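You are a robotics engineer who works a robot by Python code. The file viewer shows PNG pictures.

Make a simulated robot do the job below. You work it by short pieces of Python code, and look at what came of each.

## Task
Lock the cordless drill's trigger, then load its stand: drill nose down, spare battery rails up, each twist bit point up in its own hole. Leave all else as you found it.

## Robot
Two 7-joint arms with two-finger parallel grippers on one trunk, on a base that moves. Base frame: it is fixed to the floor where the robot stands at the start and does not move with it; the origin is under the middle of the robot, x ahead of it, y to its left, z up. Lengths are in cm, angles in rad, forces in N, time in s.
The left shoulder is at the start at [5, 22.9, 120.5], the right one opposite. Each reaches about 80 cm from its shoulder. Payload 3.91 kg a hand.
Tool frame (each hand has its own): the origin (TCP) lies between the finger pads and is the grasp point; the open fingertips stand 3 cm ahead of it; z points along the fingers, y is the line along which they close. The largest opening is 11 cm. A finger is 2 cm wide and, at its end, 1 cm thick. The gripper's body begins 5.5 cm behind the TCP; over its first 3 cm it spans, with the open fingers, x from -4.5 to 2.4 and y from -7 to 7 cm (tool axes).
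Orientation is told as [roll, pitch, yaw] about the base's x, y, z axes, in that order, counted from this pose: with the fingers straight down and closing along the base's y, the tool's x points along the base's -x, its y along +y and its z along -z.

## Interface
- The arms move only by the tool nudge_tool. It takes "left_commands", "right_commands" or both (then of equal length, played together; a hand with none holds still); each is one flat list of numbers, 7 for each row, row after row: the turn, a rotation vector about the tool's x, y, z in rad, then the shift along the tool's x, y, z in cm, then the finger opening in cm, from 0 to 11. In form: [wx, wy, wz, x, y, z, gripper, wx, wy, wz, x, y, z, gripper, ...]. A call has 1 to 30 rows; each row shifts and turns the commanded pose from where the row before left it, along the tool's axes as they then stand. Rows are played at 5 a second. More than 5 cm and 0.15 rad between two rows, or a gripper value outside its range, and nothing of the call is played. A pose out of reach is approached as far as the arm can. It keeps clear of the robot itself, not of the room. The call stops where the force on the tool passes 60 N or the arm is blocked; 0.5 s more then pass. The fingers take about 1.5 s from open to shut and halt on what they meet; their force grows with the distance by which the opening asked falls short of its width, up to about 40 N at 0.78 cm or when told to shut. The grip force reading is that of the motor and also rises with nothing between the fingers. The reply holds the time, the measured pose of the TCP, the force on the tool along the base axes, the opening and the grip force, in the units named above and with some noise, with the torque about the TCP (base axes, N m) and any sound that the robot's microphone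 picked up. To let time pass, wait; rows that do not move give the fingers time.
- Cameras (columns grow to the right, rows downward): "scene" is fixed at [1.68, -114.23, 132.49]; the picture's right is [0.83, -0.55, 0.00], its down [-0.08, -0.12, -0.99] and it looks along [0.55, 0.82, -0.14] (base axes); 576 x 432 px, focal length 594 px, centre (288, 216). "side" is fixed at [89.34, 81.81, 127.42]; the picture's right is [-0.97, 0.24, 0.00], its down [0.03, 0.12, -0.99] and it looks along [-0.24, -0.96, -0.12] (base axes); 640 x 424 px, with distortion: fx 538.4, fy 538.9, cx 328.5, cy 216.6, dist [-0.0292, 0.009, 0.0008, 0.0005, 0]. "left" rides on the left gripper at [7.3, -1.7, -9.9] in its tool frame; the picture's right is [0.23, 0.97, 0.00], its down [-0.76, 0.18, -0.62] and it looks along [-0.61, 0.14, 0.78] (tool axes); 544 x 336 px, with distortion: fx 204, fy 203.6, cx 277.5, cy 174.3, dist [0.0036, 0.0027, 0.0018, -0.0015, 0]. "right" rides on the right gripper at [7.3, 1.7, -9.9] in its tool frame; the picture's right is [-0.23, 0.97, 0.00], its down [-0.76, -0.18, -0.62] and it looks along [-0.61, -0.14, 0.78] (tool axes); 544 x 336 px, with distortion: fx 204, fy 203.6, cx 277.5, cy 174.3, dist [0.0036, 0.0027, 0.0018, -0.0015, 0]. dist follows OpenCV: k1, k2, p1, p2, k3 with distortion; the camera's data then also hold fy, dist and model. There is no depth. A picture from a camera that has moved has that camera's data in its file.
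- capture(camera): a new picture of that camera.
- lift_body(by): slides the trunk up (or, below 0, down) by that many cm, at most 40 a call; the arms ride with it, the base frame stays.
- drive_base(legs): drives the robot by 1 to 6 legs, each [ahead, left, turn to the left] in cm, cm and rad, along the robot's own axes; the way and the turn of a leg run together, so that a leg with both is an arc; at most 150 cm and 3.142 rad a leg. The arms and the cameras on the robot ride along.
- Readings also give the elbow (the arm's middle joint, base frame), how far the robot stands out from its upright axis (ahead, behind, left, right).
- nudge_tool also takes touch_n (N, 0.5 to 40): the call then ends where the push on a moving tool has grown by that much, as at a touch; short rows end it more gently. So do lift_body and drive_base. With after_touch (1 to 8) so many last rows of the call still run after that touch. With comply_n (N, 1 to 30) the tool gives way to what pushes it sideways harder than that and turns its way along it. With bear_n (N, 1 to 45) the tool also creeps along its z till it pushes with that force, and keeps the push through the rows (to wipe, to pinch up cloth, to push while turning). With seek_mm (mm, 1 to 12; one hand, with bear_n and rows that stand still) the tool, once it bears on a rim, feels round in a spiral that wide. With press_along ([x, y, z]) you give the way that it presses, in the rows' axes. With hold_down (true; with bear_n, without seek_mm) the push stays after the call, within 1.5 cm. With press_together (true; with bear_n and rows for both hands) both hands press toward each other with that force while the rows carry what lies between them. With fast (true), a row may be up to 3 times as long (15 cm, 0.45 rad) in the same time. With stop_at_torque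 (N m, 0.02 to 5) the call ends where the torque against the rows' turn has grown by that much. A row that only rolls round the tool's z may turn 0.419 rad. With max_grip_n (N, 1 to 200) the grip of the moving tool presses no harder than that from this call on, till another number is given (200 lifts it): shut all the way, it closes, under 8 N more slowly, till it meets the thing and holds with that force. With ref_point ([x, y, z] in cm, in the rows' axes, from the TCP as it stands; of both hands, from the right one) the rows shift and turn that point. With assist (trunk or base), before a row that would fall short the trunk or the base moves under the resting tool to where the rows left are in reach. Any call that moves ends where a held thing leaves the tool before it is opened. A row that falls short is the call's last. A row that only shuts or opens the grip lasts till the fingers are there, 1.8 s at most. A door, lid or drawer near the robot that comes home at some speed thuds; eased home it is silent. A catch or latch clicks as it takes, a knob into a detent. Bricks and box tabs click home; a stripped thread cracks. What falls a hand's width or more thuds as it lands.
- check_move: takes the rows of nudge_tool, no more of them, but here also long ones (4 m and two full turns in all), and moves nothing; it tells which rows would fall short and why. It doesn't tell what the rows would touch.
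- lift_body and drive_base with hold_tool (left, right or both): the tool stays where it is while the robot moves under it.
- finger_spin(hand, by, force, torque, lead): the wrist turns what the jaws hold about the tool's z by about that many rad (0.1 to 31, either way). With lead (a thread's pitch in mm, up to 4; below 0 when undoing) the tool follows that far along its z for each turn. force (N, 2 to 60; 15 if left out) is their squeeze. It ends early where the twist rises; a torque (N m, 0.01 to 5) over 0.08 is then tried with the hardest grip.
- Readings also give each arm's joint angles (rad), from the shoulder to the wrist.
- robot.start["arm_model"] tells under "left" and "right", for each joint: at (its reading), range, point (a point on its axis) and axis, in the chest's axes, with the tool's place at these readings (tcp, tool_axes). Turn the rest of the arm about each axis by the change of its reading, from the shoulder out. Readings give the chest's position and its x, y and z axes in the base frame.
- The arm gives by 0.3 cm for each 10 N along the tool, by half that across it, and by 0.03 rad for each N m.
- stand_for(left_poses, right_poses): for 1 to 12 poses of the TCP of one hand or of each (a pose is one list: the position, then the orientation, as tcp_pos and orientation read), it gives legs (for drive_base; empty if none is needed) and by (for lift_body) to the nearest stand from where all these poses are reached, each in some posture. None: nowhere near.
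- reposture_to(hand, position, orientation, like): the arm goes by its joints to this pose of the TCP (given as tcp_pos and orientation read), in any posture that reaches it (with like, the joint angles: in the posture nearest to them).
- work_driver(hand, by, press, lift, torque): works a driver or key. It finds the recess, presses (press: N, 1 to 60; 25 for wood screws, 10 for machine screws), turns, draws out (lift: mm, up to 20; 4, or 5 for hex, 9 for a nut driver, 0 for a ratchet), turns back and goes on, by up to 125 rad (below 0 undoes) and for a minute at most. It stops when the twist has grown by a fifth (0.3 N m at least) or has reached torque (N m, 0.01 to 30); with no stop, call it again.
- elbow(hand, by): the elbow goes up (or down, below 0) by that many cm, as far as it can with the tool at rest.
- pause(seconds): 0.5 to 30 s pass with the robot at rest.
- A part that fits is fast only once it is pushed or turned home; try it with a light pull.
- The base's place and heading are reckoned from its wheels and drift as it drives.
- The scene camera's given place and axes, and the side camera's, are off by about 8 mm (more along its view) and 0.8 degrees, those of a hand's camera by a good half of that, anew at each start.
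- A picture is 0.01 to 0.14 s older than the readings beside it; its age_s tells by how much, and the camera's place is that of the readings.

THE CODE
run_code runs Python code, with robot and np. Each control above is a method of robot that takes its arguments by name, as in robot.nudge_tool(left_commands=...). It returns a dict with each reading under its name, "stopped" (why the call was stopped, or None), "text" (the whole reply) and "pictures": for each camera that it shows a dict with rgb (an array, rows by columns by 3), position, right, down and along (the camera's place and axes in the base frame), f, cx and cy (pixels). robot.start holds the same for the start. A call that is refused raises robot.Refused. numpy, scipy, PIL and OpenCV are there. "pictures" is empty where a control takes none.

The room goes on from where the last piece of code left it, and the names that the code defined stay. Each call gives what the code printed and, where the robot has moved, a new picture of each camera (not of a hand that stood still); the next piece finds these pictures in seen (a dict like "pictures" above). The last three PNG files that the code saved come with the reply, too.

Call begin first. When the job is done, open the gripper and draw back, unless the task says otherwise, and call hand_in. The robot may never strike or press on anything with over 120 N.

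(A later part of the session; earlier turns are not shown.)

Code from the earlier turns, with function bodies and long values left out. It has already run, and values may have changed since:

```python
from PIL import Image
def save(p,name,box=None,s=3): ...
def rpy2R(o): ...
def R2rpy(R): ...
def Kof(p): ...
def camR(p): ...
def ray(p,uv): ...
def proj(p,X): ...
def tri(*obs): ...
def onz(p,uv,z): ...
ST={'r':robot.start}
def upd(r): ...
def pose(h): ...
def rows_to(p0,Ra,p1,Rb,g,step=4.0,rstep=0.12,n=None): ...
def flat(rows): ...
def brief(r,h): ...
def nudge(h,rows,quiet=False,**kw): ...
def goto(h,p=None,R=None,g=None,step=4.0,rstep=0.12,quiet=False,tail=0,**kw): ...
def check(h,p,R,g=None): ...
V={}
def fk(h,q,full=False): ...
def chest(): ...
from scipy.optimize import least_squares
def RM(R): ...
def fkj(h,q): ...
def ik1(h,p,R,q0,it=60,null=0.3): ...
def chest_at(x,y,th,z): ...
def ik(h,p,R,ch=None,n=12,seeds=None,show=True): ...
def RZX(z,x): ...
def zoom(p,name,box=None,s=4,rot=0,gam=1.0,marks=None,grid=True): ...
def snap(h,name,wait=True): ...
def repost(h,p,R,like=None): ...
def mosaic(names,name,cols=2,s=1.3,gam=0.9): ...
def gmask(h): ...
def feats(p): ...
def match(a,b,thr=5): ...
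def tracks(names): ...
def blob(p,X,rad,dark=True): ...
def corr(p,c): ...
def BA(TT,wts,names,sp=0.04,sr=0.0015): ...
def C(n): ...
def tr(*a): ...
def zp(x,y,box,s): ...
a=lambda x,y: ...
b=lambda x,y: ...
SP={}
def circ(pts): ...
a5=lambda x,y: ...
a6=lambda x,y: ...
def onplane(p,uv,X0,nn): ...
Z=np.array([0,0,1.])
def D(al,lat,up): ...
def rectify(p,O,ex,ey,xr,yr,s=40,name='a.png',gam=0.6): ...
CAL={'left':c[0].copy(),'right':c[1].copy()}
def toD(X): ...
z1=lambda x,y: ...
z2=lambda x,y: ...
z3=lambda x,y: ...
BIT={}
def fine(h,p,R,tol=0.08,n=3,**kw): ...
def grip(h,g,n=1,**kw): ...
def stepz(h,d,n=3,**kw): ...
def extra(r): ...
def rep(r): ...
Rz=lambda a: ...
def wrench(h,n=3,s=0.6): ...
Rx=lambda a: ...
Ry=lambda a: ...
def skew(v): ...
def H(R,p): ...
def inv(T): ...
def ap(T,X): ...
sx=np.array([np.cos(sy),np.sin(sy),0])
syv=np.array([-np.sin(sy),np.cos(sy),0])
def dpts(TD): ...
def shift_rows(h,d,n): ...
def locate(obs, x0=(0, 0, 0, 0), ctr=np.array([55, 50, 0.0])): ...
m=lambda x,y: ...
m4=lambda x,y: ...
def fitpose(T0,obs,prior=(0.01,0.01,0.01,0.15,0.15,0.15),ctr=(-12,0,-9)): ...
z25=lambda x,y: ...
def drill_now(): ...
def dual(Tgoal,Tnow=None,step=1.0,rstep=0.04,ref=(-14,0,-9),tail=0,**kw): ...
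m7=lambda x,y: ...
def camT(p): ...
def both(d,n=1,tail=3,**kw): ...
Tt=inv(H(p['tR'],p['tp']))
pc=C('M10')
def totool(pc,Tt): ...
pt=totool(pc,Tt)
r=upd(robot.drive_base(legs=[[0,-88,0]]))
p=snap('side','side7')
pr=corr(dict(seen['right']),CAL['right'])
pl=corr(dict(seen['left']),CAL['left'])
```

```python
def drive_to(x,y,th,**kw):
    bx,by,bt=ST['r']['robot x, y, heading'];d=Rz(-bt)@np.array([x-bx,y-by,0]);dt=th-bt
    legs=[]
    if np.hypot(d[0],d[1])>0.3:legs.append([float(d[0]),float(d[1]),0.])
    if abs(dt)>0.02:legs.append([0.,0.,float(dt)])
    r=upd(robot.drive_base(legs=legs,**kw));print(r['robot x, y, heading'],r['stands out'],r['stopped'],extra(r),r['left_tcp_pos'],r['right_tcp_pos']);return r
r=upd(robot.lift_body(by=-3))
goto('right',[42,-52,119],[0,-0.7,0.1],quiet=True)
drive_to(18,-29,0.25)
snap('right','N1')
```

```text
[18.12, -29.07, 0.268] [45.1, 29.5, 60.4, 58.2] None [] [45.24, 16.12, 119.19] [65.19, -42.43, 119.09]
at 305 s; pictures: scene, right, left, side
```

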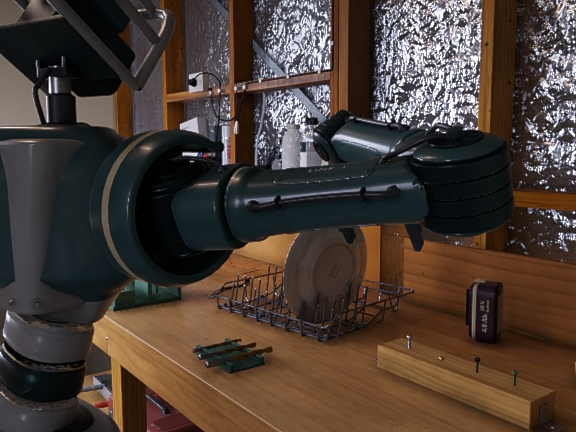

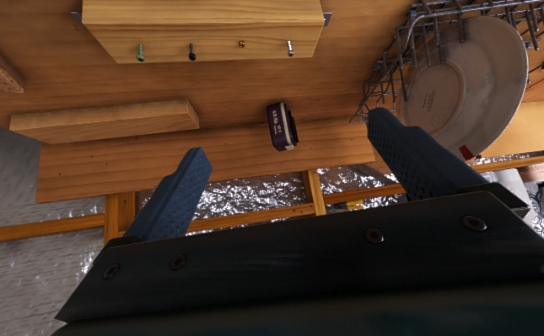

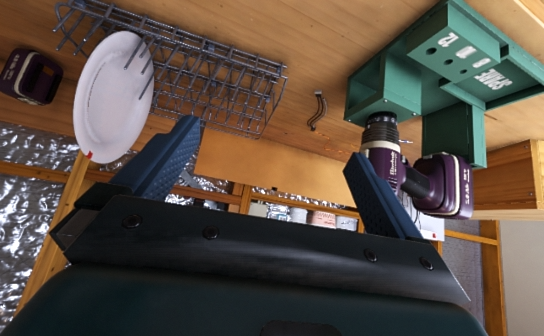

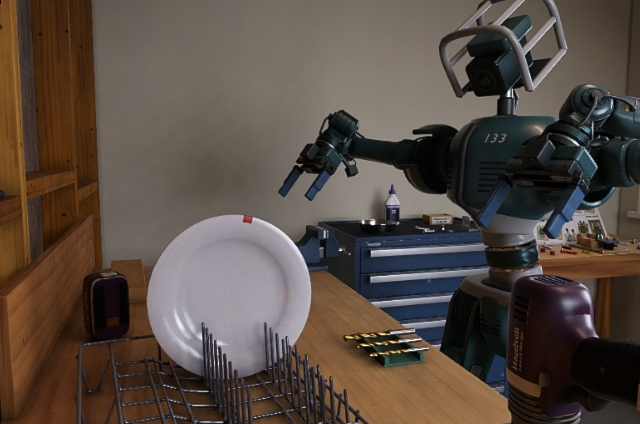

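```python
drive_to(27.5,-29,0.268)
snap('right','N2')
goto('right',[86,-44,110],[0,-0.8,0.55],step=3);snap('right','N3');print(ST['r']['right_joint angles'],ST['r']['right_elbow'])
goto('right',[88,-33,110],[0,-0.8,0.1],step=3);snap('right','N4');print(ST['r']['right_joint angles'],ST['r']['right_elbow'])
def crop(k,X,r=45,s=7,gam=0.5,marks=None):
    u=proj(C(k),X);u=np.clip(u.round(),[r,r],[544-r,336-r]).astype(int);box=(u[0]-r,u[1]-r,u[0]+r,u[1]+r);BOX[k]=(box,s)
    return zoom(V[k],None,box,s,gam=gam,marks=None if marks is None else proj(C(k),marks))
BOX={}
def pk(k,x,y):return zp(x,y,*BOX[k])
for k,nm in(('N2','a.png'),('N3','b.png'),('N4','c.png')):Image.fromarray(crop(k,[106.2,-30.9,96.6],55,8)).save(nm)
```

```text
[28.1, -29.06, 0.266] [45.1, 29.5, 60.3, 58.3] None [] [54.85, 16.22, 119.07] [74.96, -42.57, 119.0]
right t 308.4 pos [85.69, -44.04, 110.02] ori [0.0, -0.799, 0.547] F [0.1, -0.1, 0.1] T [0.0, 0.01, 0.01] w 11.02 gf 0.2 stop None
    ["right joints allow a turn about the tool's z of: [2.269, -3.84]"]
[1.67, 1.292, -1.758, 2.035, 1.087, -0.787, 0.675] [56.56, -75.49, 126.24]
right t 310.4 pos [87.89, -33.07, 110.1] ori [0.001, -0.799, 0.106] F [0.2, -0.3, 0.4] T [0.05, 0.0, 0.04] w 11.02 gf 0.1 stop None
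    ["right joints allow a turn about the tool's z of: [2.967, -4.887]"]
[1.637, 0.78, -1.728, 1.892, 0.784, -1.269, 1.443] [66.5, -63.08, 126.98]
at 311 s; pictures: scene, right, left, side, a.png, b.png, c.png
```

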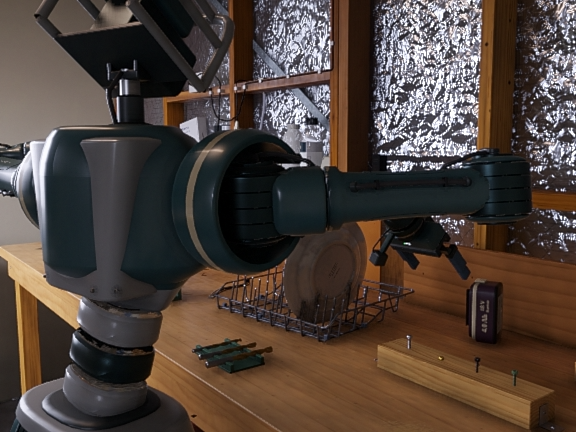

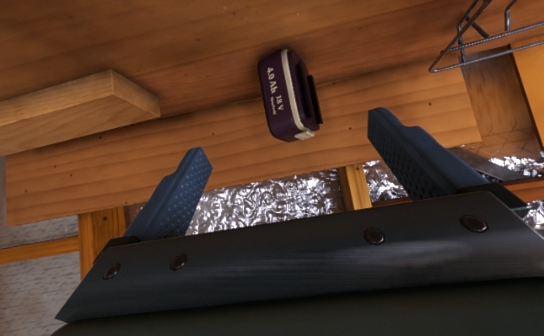

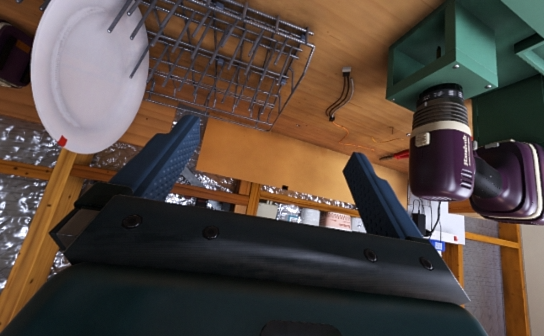

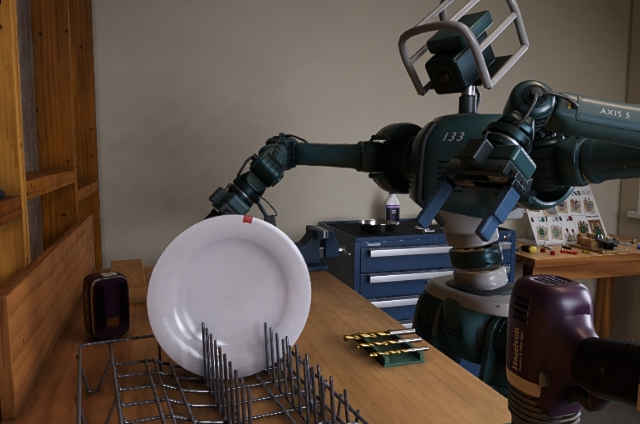

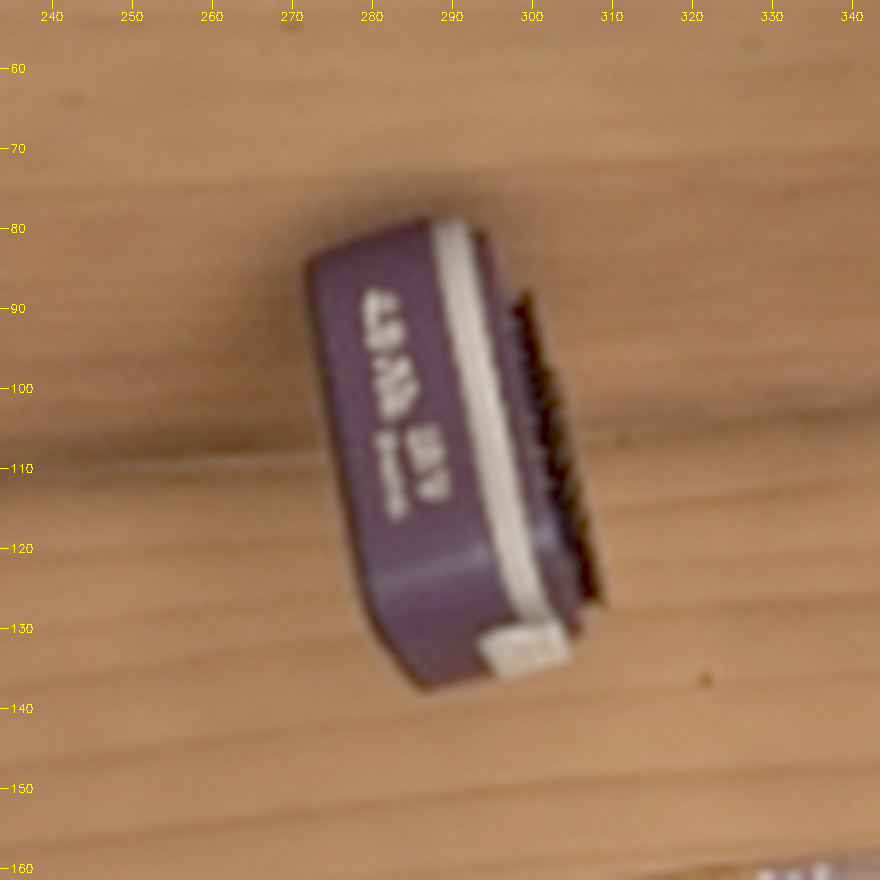

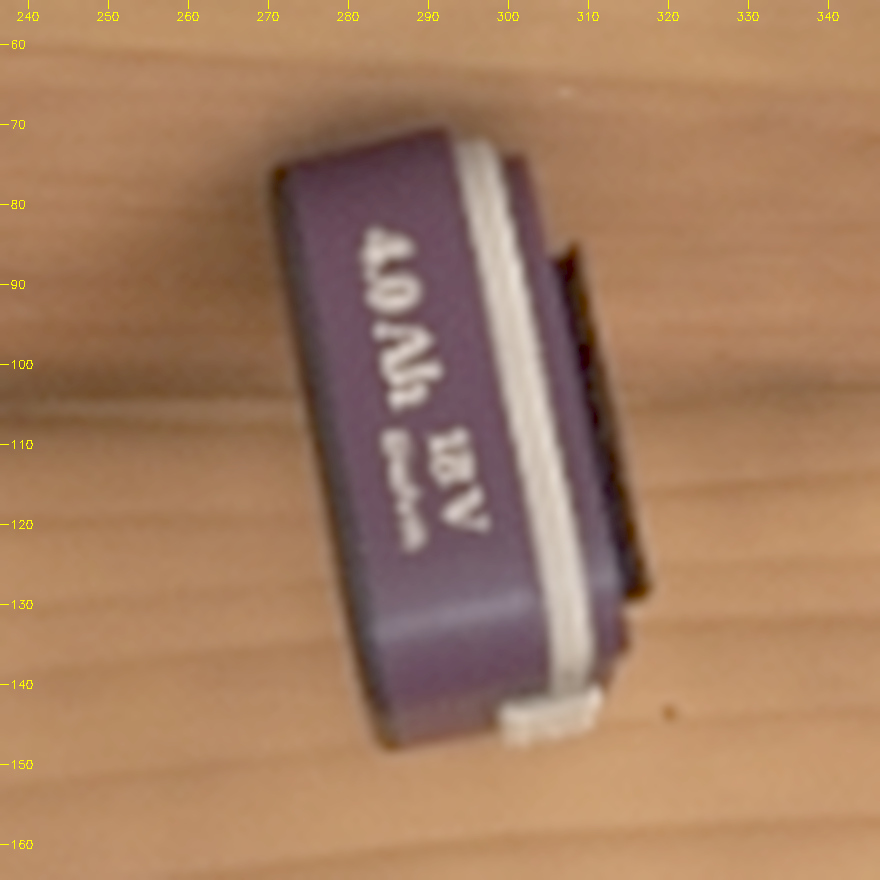

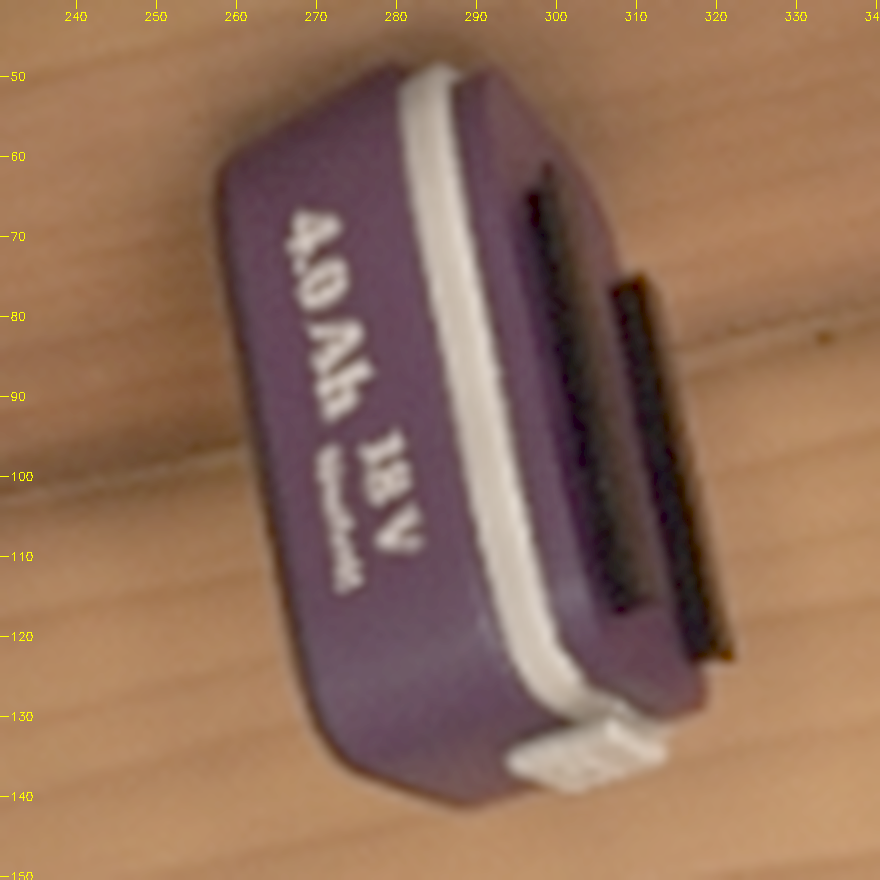

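```python
def trk(*a):
    b=[]
    for i in range(0,len(a),3):b+=[a[i],pk(a[i],a[i+1],a[i+2])]
    return tr(*b)
zero=trk('N2',385,340,'N3',391,291,'N4',321,287)
lat_=trk('N2',527,650,'N3',550,718,'N4',588,757)
r1=trk('N3',646,596,'N4',652,607)
r2=trk('N2',606,604,'N3',651,590,'N4',735,658)
print('cam',C('N3')['position'],'dir',np.arctan2(*(r2-C('N3')['position'])[[1,0]]),np.arctan2(*(r2-r1)[[1,0]]))
print('board',tr('N2',(321.6,136.4),'N3',(320.2,143.6)),onz(C('N3'),(250,105.5),90),onz(C('N4'),(240,101),90))
ya=0.42;bw=np.array([np.cos(ya),np.sin(ya),0]);bn=np.array([-np.sin(ya),np.cos(ya),0])
rectify(C('N3'),zero*[1,1,0]+[0,0,90]+0.8*bw,bn,Z,(-5,7),(-2,15),50,'a.png');
print('latch',(lat_-zero)@bw,(lat_-zero)@bn,'rails',(r1-zero)@bw,(r1-zero)@bn,(r2-zero)@bw,(r2-zero)@bn)
```

```text
[104.13 -32.69  94.29] [[-0.0, -0.2], [-0.1, 0.6], [0.0, -0.3]]
[106.58 -29.26 103.1 ] [[0.1, -0.1], [-0.1, 0.2], [-0.0, -0.0]]
[103.81 -28.03 101.35] [[-0.0, 0.6], [-0.1, -0.8]]
[106.68 -26.2  101.16] [[0.7, -2.4], [-0.9, 5.6], [-0.8, -3.2]]
cam [ 75.17 -48.79 111.67] dir 0.6220185721034992 0.5682329597715525
[115.98 -19.2  100.59] [[0.1, -0.1], [-0.1, 0.2]]
board [115.98 -19.2  100.59] [117.79 -34.84  90.  ] [117.81 -39.99  90.  ]
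latch 3.6349026325631155 2.1337928531197408 rails 1.6065082071151242 4.387130791185136 4.980117645390351 4.890906140087869
at 311 s; pictures: a.png
```

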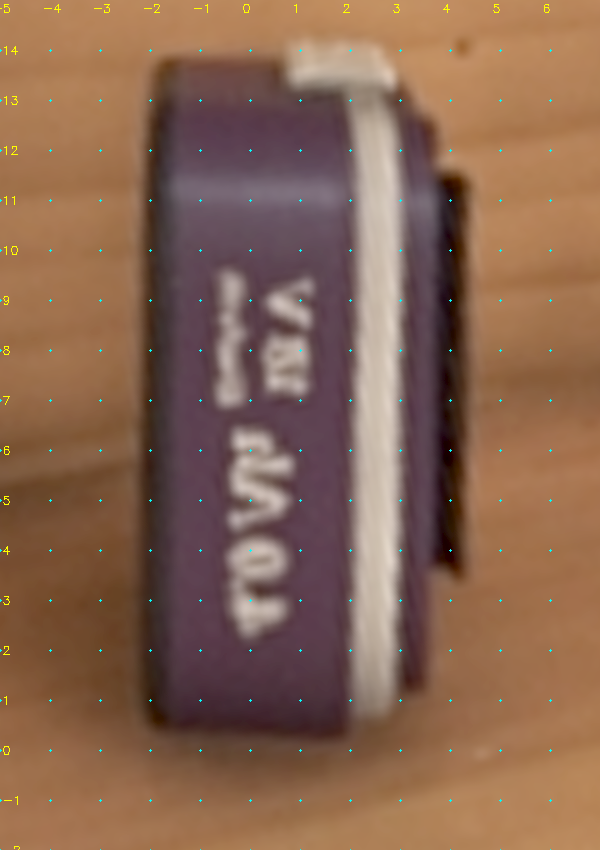

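```python
r2=trk('N2',606,604,'N4',735,658)
a1=onz(C('N4'),pk('N4',652,607),101.3);a2=onz(C('N4'),pk('N4',735,658),101.3);print(a1,a2,np.arctan2(*(a2-a1)[[1,0]]),np.linalg.norm(a2-a1))
l1=onz(C('N4'),pk('N4',612,722),103.1);l2=onz(C('N4'),pk('N4',668,757),103.1);l3=onz(C('N4'),pk('N4',510,762),103.1);l4=onz(C('N4'),pk('N4',568,793),103.1)
print(np.arctan2(*(l2-l1)[[1,0]]),np.arctan2(*(l4-l3)[[1,0]]),np.arctan2(*(l1-l3)[[1,0]])-np.pi/2,np.arctan2(*(l2-l4)[[1,0]])-np.pi/2)
b1=onz(C('N4'),pk('N4',222,168),90.9);b2=onz(C('N4'),pk('N4',388,64),90.9);print(np.arctan2(*(b2-b1)[[1,0]])-np.pi/2)
ya=0.45;bw=np.array([np.cos(ya),np.sin(ya),0]);bn=np.array([-np.sin(ya),np.cos(ya),0])
ctr=zero*[1,1,0]+3.85*bw+1.15*bn+[0,0,97.3];print(ctr,[(x-zero)@bn for x in(a1,a2,lat_)],[(x-zero)@bw for x in(a1,a2,lat_)])
ik('right',ctr,[0,-0.85,ya],seeds=[ST['r']['right_joint angles']]);check('right',ctr,[0,-0.85,ya])
```

```text
[108.   -25.91 101.2 ] [[0.1, 0.2], [-0.2, -0.2]]
[104.24 -27.96 101.3 ] [107.83 -25.92 101.3 ] 0.5170466514352648 4.124359986908984
0.4296046107639412 0.4022317520954527 0.6434779516037112 0.6244731485869308
0.5145958346003834
[107.09 -29.98  97.3 ] [np.float64(4.2101259528662265), np.float64(4.4864433512227695), np.float64(2.0238019956980864)] [np.float64(2.1614027088930254), np.float64(6.276496146104549), np.float64(3.697271233010582)]
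  q [ 1.2   0.31 -1.23  0.62  1.06 -0.57  0.17] m 0.58 elbow [ 68. -50. 115.] wrist [ 94. -36. 110.]
every row is in reach
at 311 s; pictures: scene, side
```

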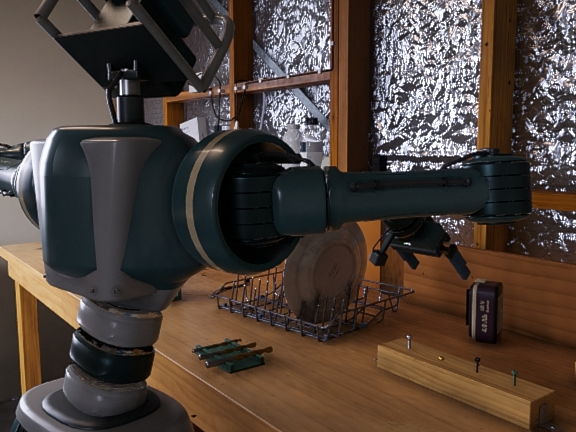

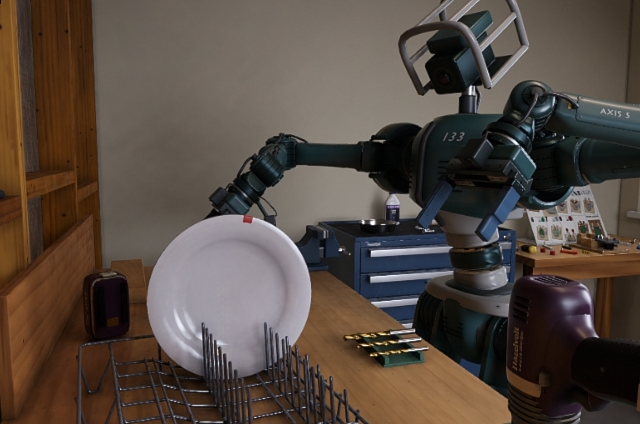

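```python
ya=0.52;bw=np.array([np.cos(ya),np.sin(ya),0]);bn=np.array([-np.sin(ya),np.cos(ya),0])
ctr=zero*[1,1,0]+3.9*bw+1.0*bn+[0,0,98.8];RB=rpy2R([0,-0.93,ya]);print(ctr)
check('right',ctr,RB)
goto('right',ctr-13*RB[:,2],RB,step=3,quiet=True)
fine('right',ctr-8*RB[:,2],RB,n=2,step=2);snap('right','N5');print(ST['r']['right_joint angles'],ST['r']['right_elbow'])
mk=[ctr+a_*bw+b_*bn+[0,0,c_] for a_,b_,c_ in((-2.1,3.1,2.5),(2.1,3.1,2.5),(-2.1,3.1,-5.2),(-3.5,-3.1,2),(-3.5,-3.1,-6),(3,-3.1,3.5))]
Image.fromarray(crop('N5',ctr,80,6,marks=mk)).save('a.png')
```

```text
[107.01 -29.89  98.8 ]
every row is in reach
right err [-0.01 -0.08 -0.03] [-0.0, 0.002, 0.004] F [-0.3, -0.7, -0.3]
[1.518, 0.686, -1.838, 1.265, 0.991, -0.445, 0.778] [67.9, -60.87, 123.48]
at 317 s; pictures: scene, right, side, a.png
```

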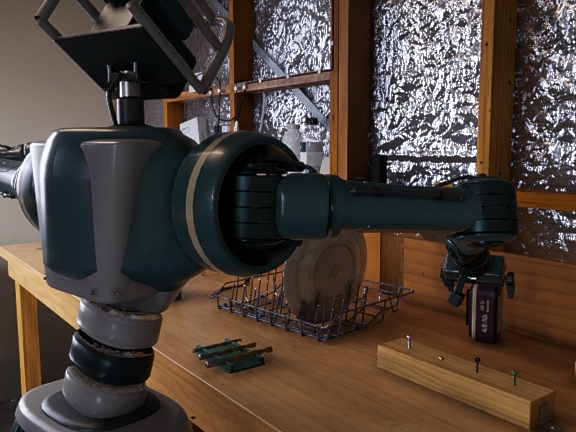

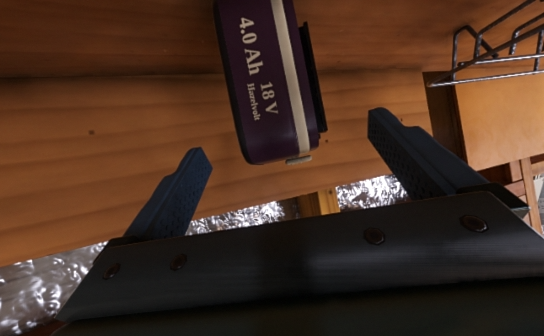

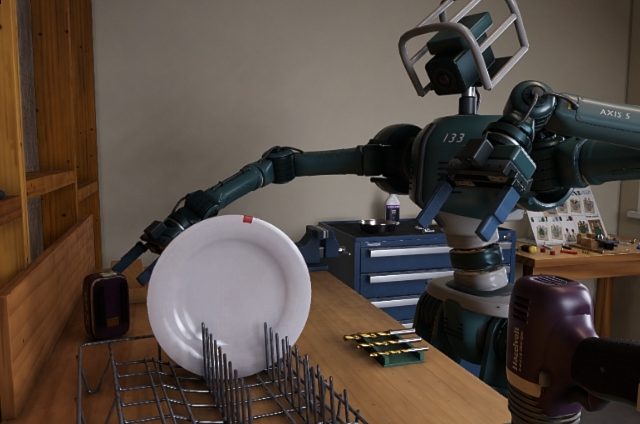

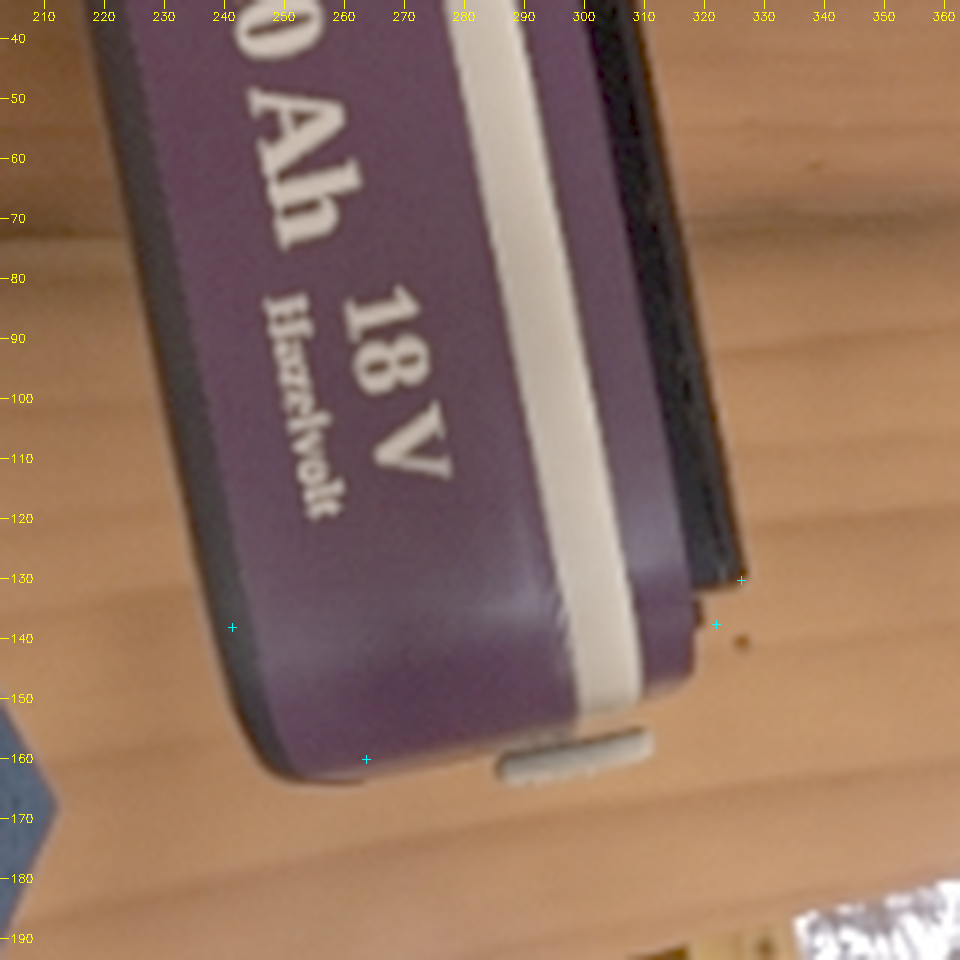

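```python
ya=0.485;RB=rpy2R([0,-0.93,ya]);ctr=ctr-0.15*bn
r=goto('right',ctr-1.5*RB[:,2],RB,step=1.5,touch_n=3)
r=goto('right',ctr,RB,step=0.8,touch_n=3)
if not r['stopped']:
    grip('right',7.6);grip('right',0,n=3,max_grip_n=35)
    r=upd(robot.pause(seconds=0.6));brief(r,'right');snap('right','N6')
    if r['right_grip_width']>5.5:
        pB,RBm=pose('right');goto('right',pB+[-0.5,0,3],RBm,step=0.8);print(wrench('right',2));snap('right','N7')
```

```text
right t 319.6 pos [106.07, -30.39, 99.77] ori [-0.004, -0.931, 0.485] F [0.1, 0.1, -0.7] T [0.0, 0.03, 0.01] w 11.02 gf 0.2 stop None
    ["right joints allow a turn about the tool's z of: [4.538, -3.665]"]
right t 320.7 pos [107.09, -30.0, 98.63] ori [-0.006, -0.931, 0.493] F [-0.4, -0.5, 0.0] T [0.0, -0.01, -0.04] w 11.02 gf 0.0 stop None
    ["right joints allow a turn about the tool's z of: [2.793, -3.316]"]
right t 321.5 pos [107.08, -30.01, 98.68] ori [-0.005, -0.931, 0.493] F [-0.2, 0.6, -0.2] T [0.0, -0.01, -0.02] w 7.57 gf 0.0 stop None
    ["right joints allow a turn about the tool's z of: [2.793, -3.316]"]
right t 322.7 pos [107.22, -30.1, 98.73] ori [-0.003, -0.928, 0.49] F [-0.8, 0.2, 0.1] T [-0.11, -0.12, 0.01] w 6.58 gf 31.3 stop None
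    ["right joints allow a turn about the tool's z of: [2.793, -3.316]"]
right t 323.5 pos [107.22, -30.09, 98.73] ori [-0.003, -0.928, 0.49] F [-1.1, -0.7, -0.1] T [-0.11, -0.09, -0.02] w 6.58 gf 32.2 stop None
right t 326.1 pos [106.29, -30.08, 101.71] ori [0.007, -0.927, 0.483] F [0.9, -0.9, -6.1] T [-0.03, -0.03, 0.02] w 6.58 gf 32.1 stop None
    ["right joints allow a turn about the tool's z of: [4.363, -3.491]"]
(array([ 0.6, -0.3, -6.2]), array([ 0.03,  0.  , -0.01]))
at 328 s; pictures: scene, right, side
```

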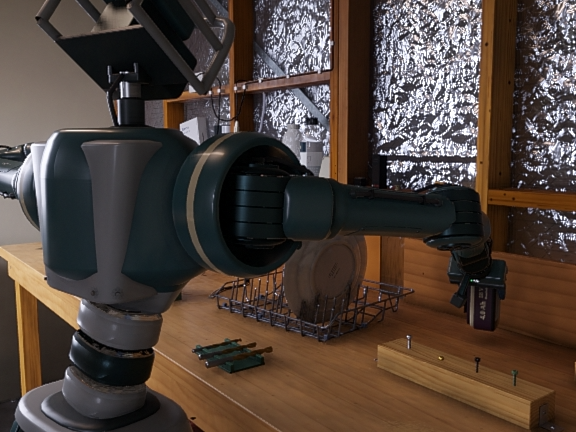

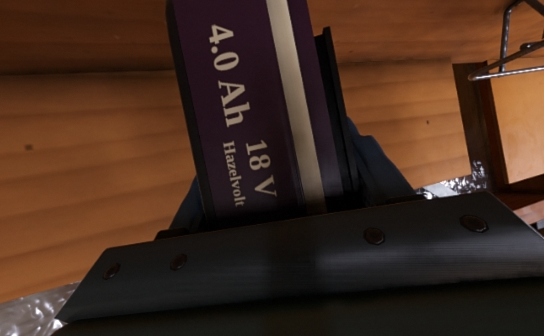

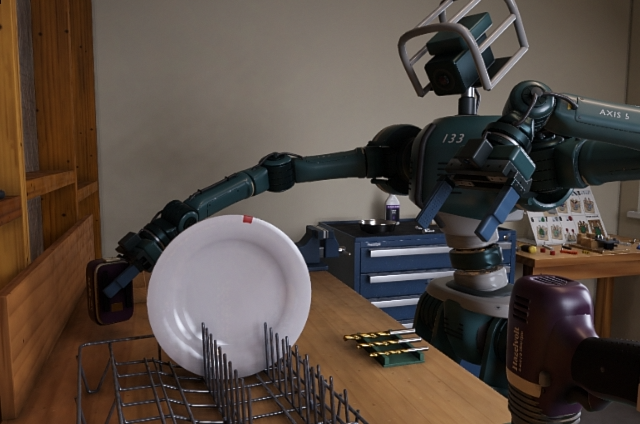

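```python
goto('right',[102,-33,111],RBm,step=2,quiet=True)
goto('right',[88,-38,114],RBm,step=3,quiet=True)
goto('right',[76,-36,114],[0,-0.928,0.9],step=3)
drive_to(3,-29,0.03)
drive_to(3,17,0.03)
print(ST['r']['right_joint angles'],wrench('right',1))
```

```text
right t 329.9 pos [102.92, -32.4, 109.81] ori [-0.006, -0.939, 0.49] F [-0.3, 0.8, -0.2] T [-0.02, -0.01, -0.01] w 3.47 gf 0.0 stop stopped in row 6 (right hand): the held thing left the tool; the commanded pose is now the measured one
    ["right joints allow a turn about the tool's z of: [3.665, -4.189]", 'stopped in row 6 (right hand): the held thing left the tool; the commanded pose is now the measured one']
right t 334.2 pos [76.06, -36.31, 113.92] ori [-0.002, -0.931, 0.904] F [-1.1, 0.4, -0.6] T [0.01, 0.01, -0.01] w 0.0 gf 12.5 stop None
    ["right joints allow a turn about the tool's z of: [2.443, -3.84]"]
[2.3, -28.74, 0.015] [47.5, 29.5, 60.3, 58.9] None [] [39.77, 8.47, 118.99] [47.6, -47.53, 113.87]
[2.96, 16.63, 0.018] [47.5, 29.5, 60.3, 58.9] None [] [40.15, 53.49, 119.12] [47.77, -2.43, 113.82]
[1.778, 1.332, -1.817, 2.323, 1.11, -0.66, 0.592] (array([ 0.4, -0.7,  0.7]), array([ 0.02,  0.03, -0.04]))
at 343 s; pictures: scene, right, left, side
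```

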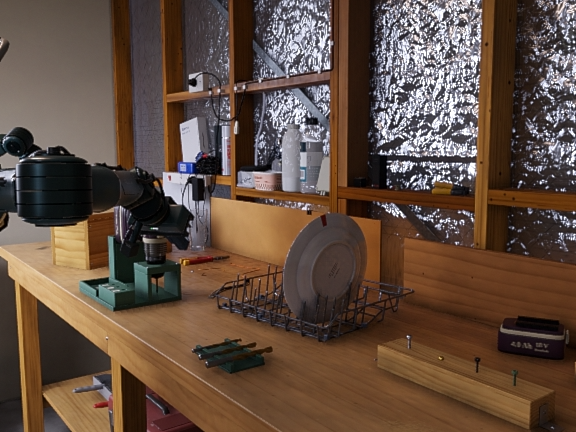

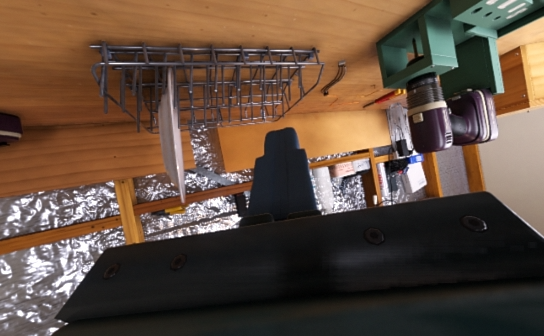

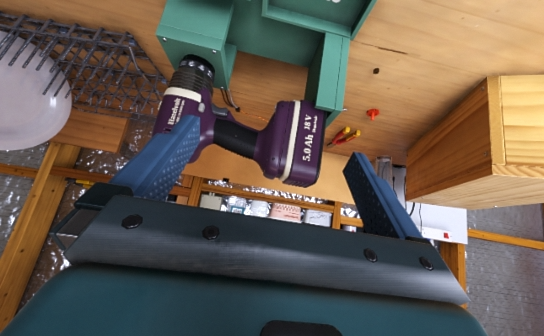

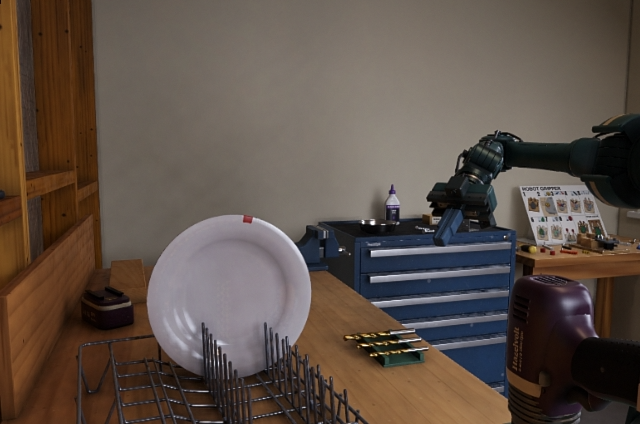

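```python
class Stop(Exception):pass
def go(h,*a,**k):
    r=goto(h,*a,**k)
    if r['stopped'] or 'out of reach' in r['text']:
        brief(r,h);raise Stop(r['stopped'] or 'short')
    return r
sc=snap('scene','sc2');sd=snap('side','sd2')
# refine the scene camera on points of the first survey
so=[(SP['colFR'],zp(463,786,(90,170),8)),(SP['colFL'],zp(350,744,(90,170),8)),(SP['twFL'],zp(144,527,(90,170),8)),(SP['twBR'],zp(441,514,(90,170),8)),(SP['blkFR'],zp(196,992,(90,170),8)),(BIT[12][0],zp(670,697,(40,190),4)),(BIT[12][1],zp(930,635,(40,190),4)),(BIT[8][0],zp(613,641,(40,190),4)),(np.array([80.86,-4.97,116.21]),(324,219)),(np.array([106.58,-29.26,103.0]),zp(325,160,(440,260),8))]
s=least_squares(lambda x:np.r_[np.concatenate([proj(corr(sc,x),X)-u for X,u in so]),x/[.014,.014,.014,.8,.8,1.5]],np.zeros(6),loss='soft_l1');CAL['scene']=s.x;print(s.x,s.fun.round(1))
zoom(sc,'a.png',(480,295,576,375),11,gam=0.6);zoom(sd,'b.png',(65,265,155,345),11,gam=0.55);
```

```text
[ 0.03 -0.01 -0.   -0.95 -0.13  1.11] [-0.9 -0.2  0.7 -0.4  0.6  0.5  0.   0.5  0.  -0.8  0.4  0.8 -0.5 -2.2  0.3  1.  -3.8 -1.8  0.2  0.9  1.8 -0.5 -0.  -1.2 -0.2  0.7]
at 343 s; pictures: a.png, b.png
```

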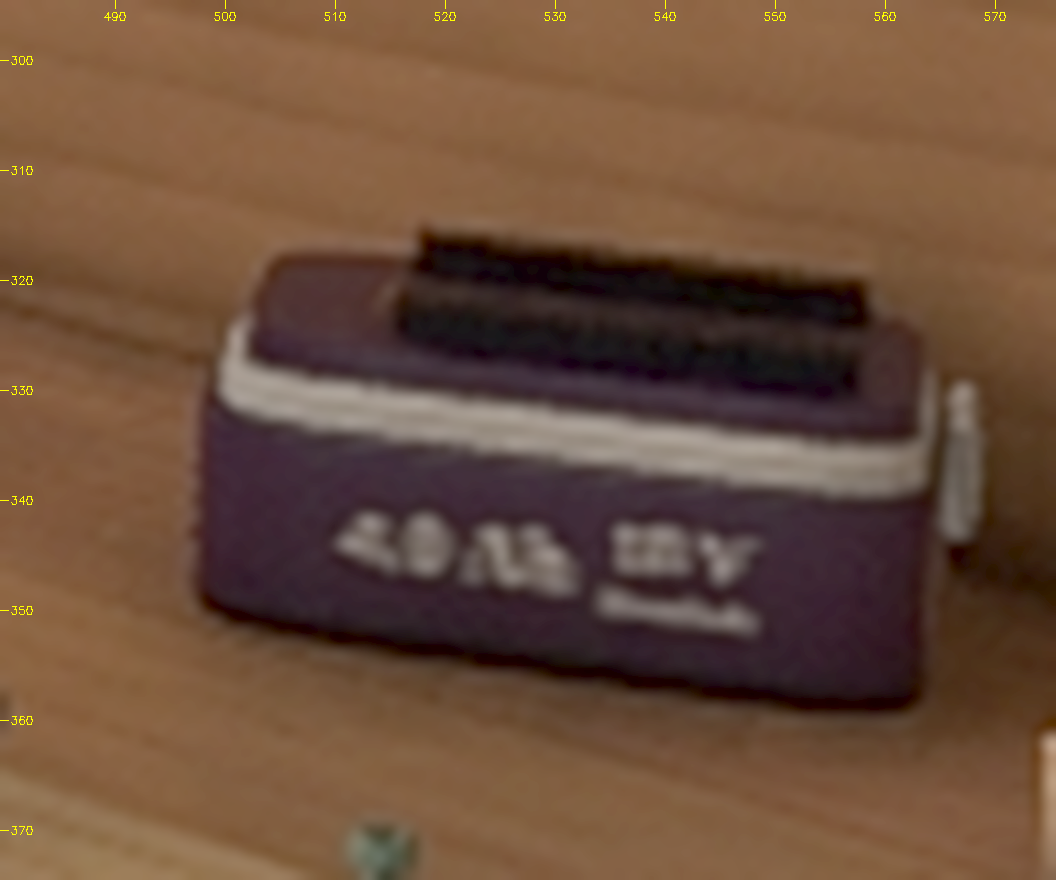

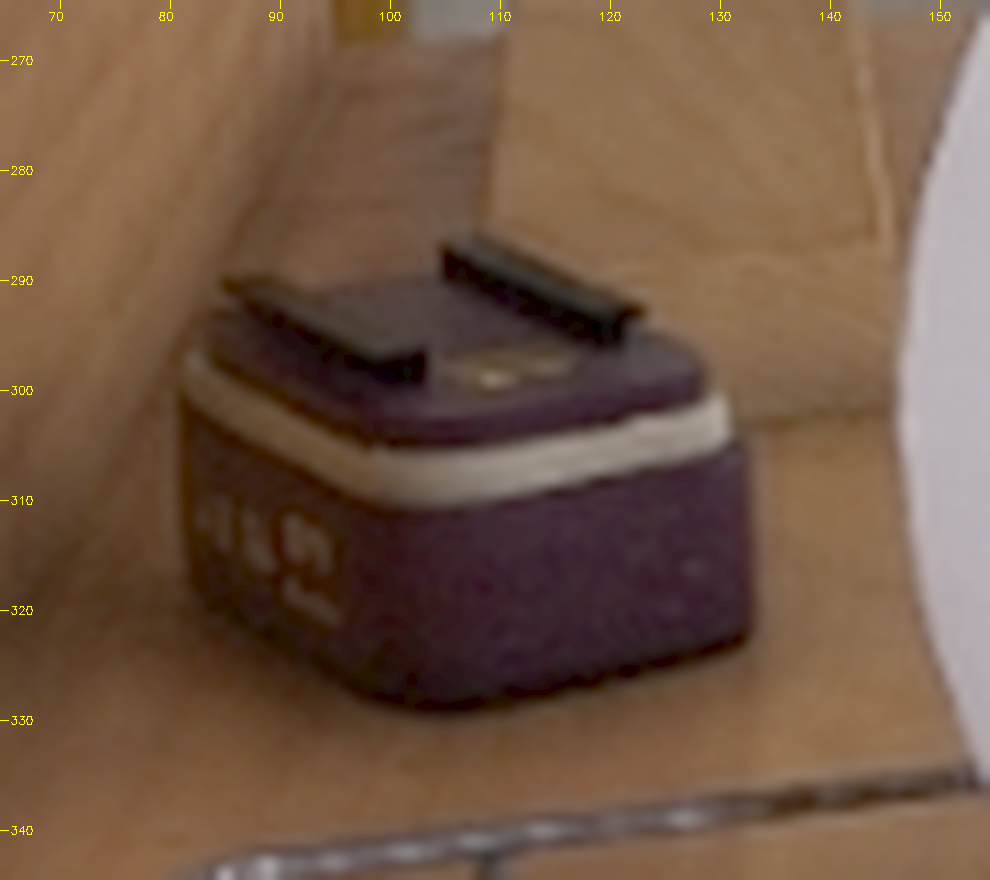

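```python
p=C('sc2')
e=[onz(p,u,96.5) for u in((515.7,321.5),(557.5,326.5),(517.8,315.5),(558.3,320))];print(np.array(e),np.arctan2(*(e[1]-e[0])[[1,0]]),np.arctan2(*(e[3]-e[2])[[1,0]]))
print(onz(p,(500,350.5),90.1),onz(p,(562,359),90.1))
bc=np.mean(e,0);bc[2]=94.5;print(bc)
for o in([0,-0.52,-1.0],[0,0,-1.0],[0,-0.8,-1.0]):
  for h in('right','left'):
    try:
        r=robot.stand_for(**{h+'_poses':[[float(x) for x in bc]+o]});print(h,o,r['text'])
    except Exception as ex:print(ex)
```

```text
[[105.44 -39.37  96.5 ]
 [109.48 -46.06  96.5 ]
 [109.55 -36.9   96.5 ]
 [113.71 -43.54  96.5 ]] -1.0277134734810276 -1.0106374361056436
[103.54 -37.31  90.1 ] [109.71 -47.26  90.1 ]
[109.54 -41.47  94.5 ]
right [0, -0.52, -1.0] legs: [[22.5, -52.5, 0.0], [0.0, 0.0, 1.571]]
by: -10.0
left [0, -0.52, -1.0] legs: [[22.5, -45.0, 0.0], [0.0, 0.0, -1.571]]
by: -10.0
right [0, 0, -1.0] legs: None
by: None
left [0, 0, -1.0] legs: None
by: None
right [0, -0.8, -1.0] legs: [[22.5, -45.0, 0.0], [0.0, 0.0, 1.571]]
by: -20.0
left [0, -0.8, -1.0] legs: [[22.5, -37.5, 0.0], [0.0, 0.0, -1.571]]
by: -20.0
at 343 s; pictures: scene, side
```

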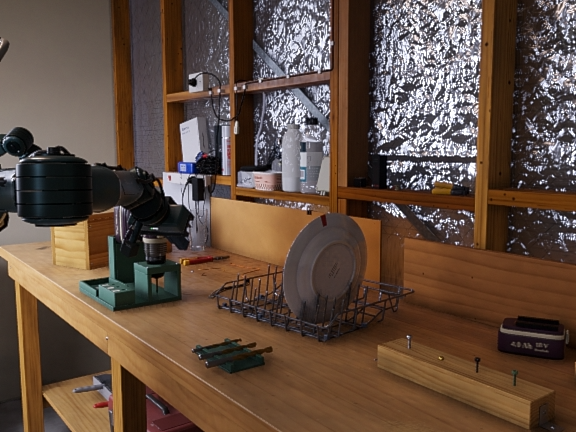

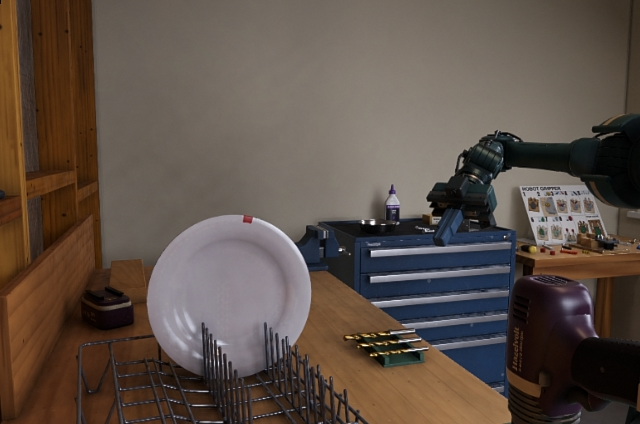

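```python
PO=np.array([48.6,57.0,93.08])
Image.fromarray(np.hstack([rectify(C(k),PO,sx,syv,(-6,6),(-8.5,8.5),50,None,0.8) for k in('LC5','LC4')])).save('a.png')
```

```text
at 343 s; pictures: a.png
```

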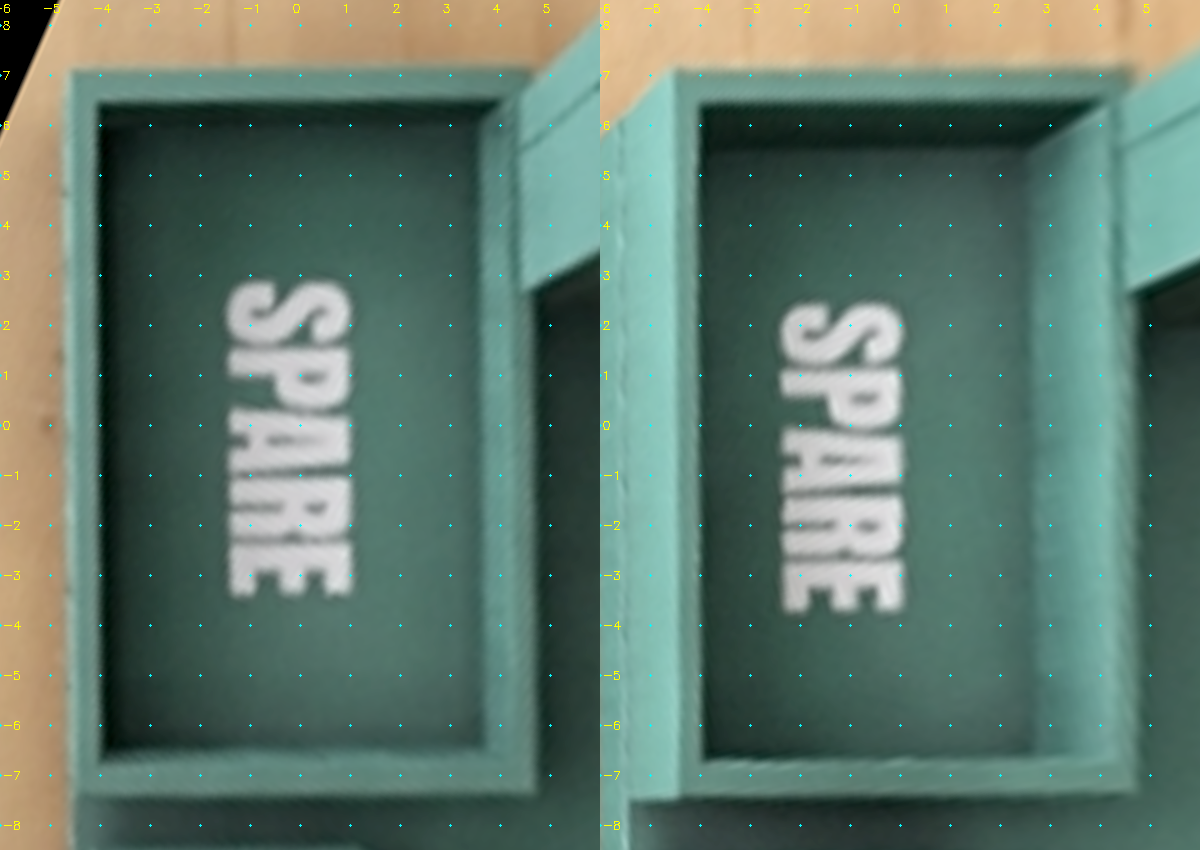

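```python
PC=PO+0.08*sx-0.15*syv
go('right',[44,-6,125],[0,-0.7,0.4],g=11,quiet=True)
r=drive_to(6,-47,0.02)
r=drive_to(r['robot x, y, heading'][0],r['robot x, y, heading'][1],-0.9)
print(r['left_joint angles'],r['left_elbow'],r['right_elbow'])
check('left',[72,-38,114],[0,-0.7,-0.3])
```

```text
[6.36, -48.2, 0.016] [45.7, 29.5, 60.3, 58.2] None [] [43.71, -10.89, 119.19] [47.61, -70.23, 124.86]
[6.49, -48.11, -0.875] [45.7, 29.5, 60.3, 58.2] None [] [58.7, -54.07, 119.06] [14.77, -94.14, 124.97]
[1.307, 1.742, -0.995, 2.391, 1.388, -1.206, 0.726] [48.83, -15.41, 127.6] [-24.84, -92.49, 131.15]
every row is in reach
at 354 s; pictures: scene, right, left, side
```

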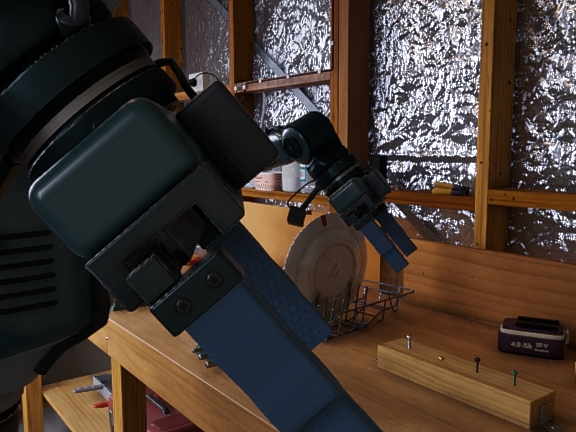

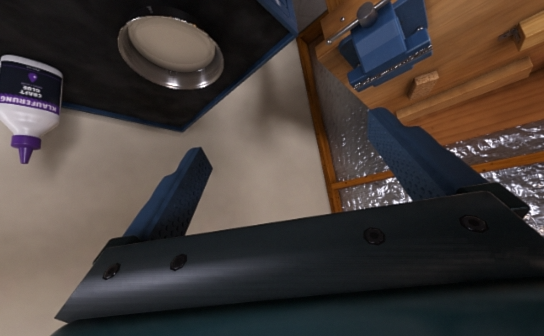

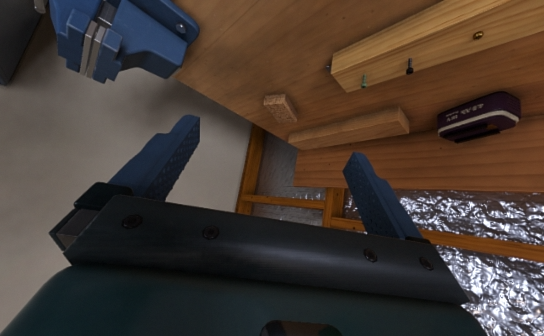

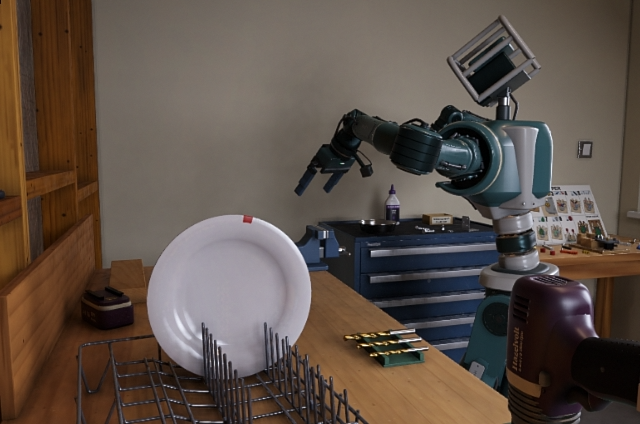

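```python
go('left',[70,-42,115],[0,-0.7,-0.4],step=3);print(ST['r']['left_joint angles'],ST['r']['left_elbow'])
r=drive_to(19,-47,-0.875)
zoom(snap('side','sd3'),'a.png',(380,230,540,424),5,gam=0.6);
print(onplane(V['sd3'],(425,345),np.array([0,-36.,0]),np.array([0,1.,0])))
```

```text
left t 355.2 pos [70.11, -41.93, 115.15] ori [-0.005, -0.698, -0.396] F [0.0, 0.0, 0.2] T [0.0, 0.02, -0.04] w 10.97 gf 0.0 stop None
    ["left joints allow a turn about the tool's z of: [4.538, -2.094]"]
[1.227, 1.979, -1.189, 2.182, 1.215, -1.037, 0.855] [43.37, -11.07, 130.28]
[18.86, -47.13, -0.876] [45.7, 29.5, 59.9, 58.1] None [] [82.39, -41.22, 115.08] [27.13, -93.4, 124.87]
[ 35.44 -36.    80.35]
at 357 s; pictures: scene, right, left, side, a.png
```

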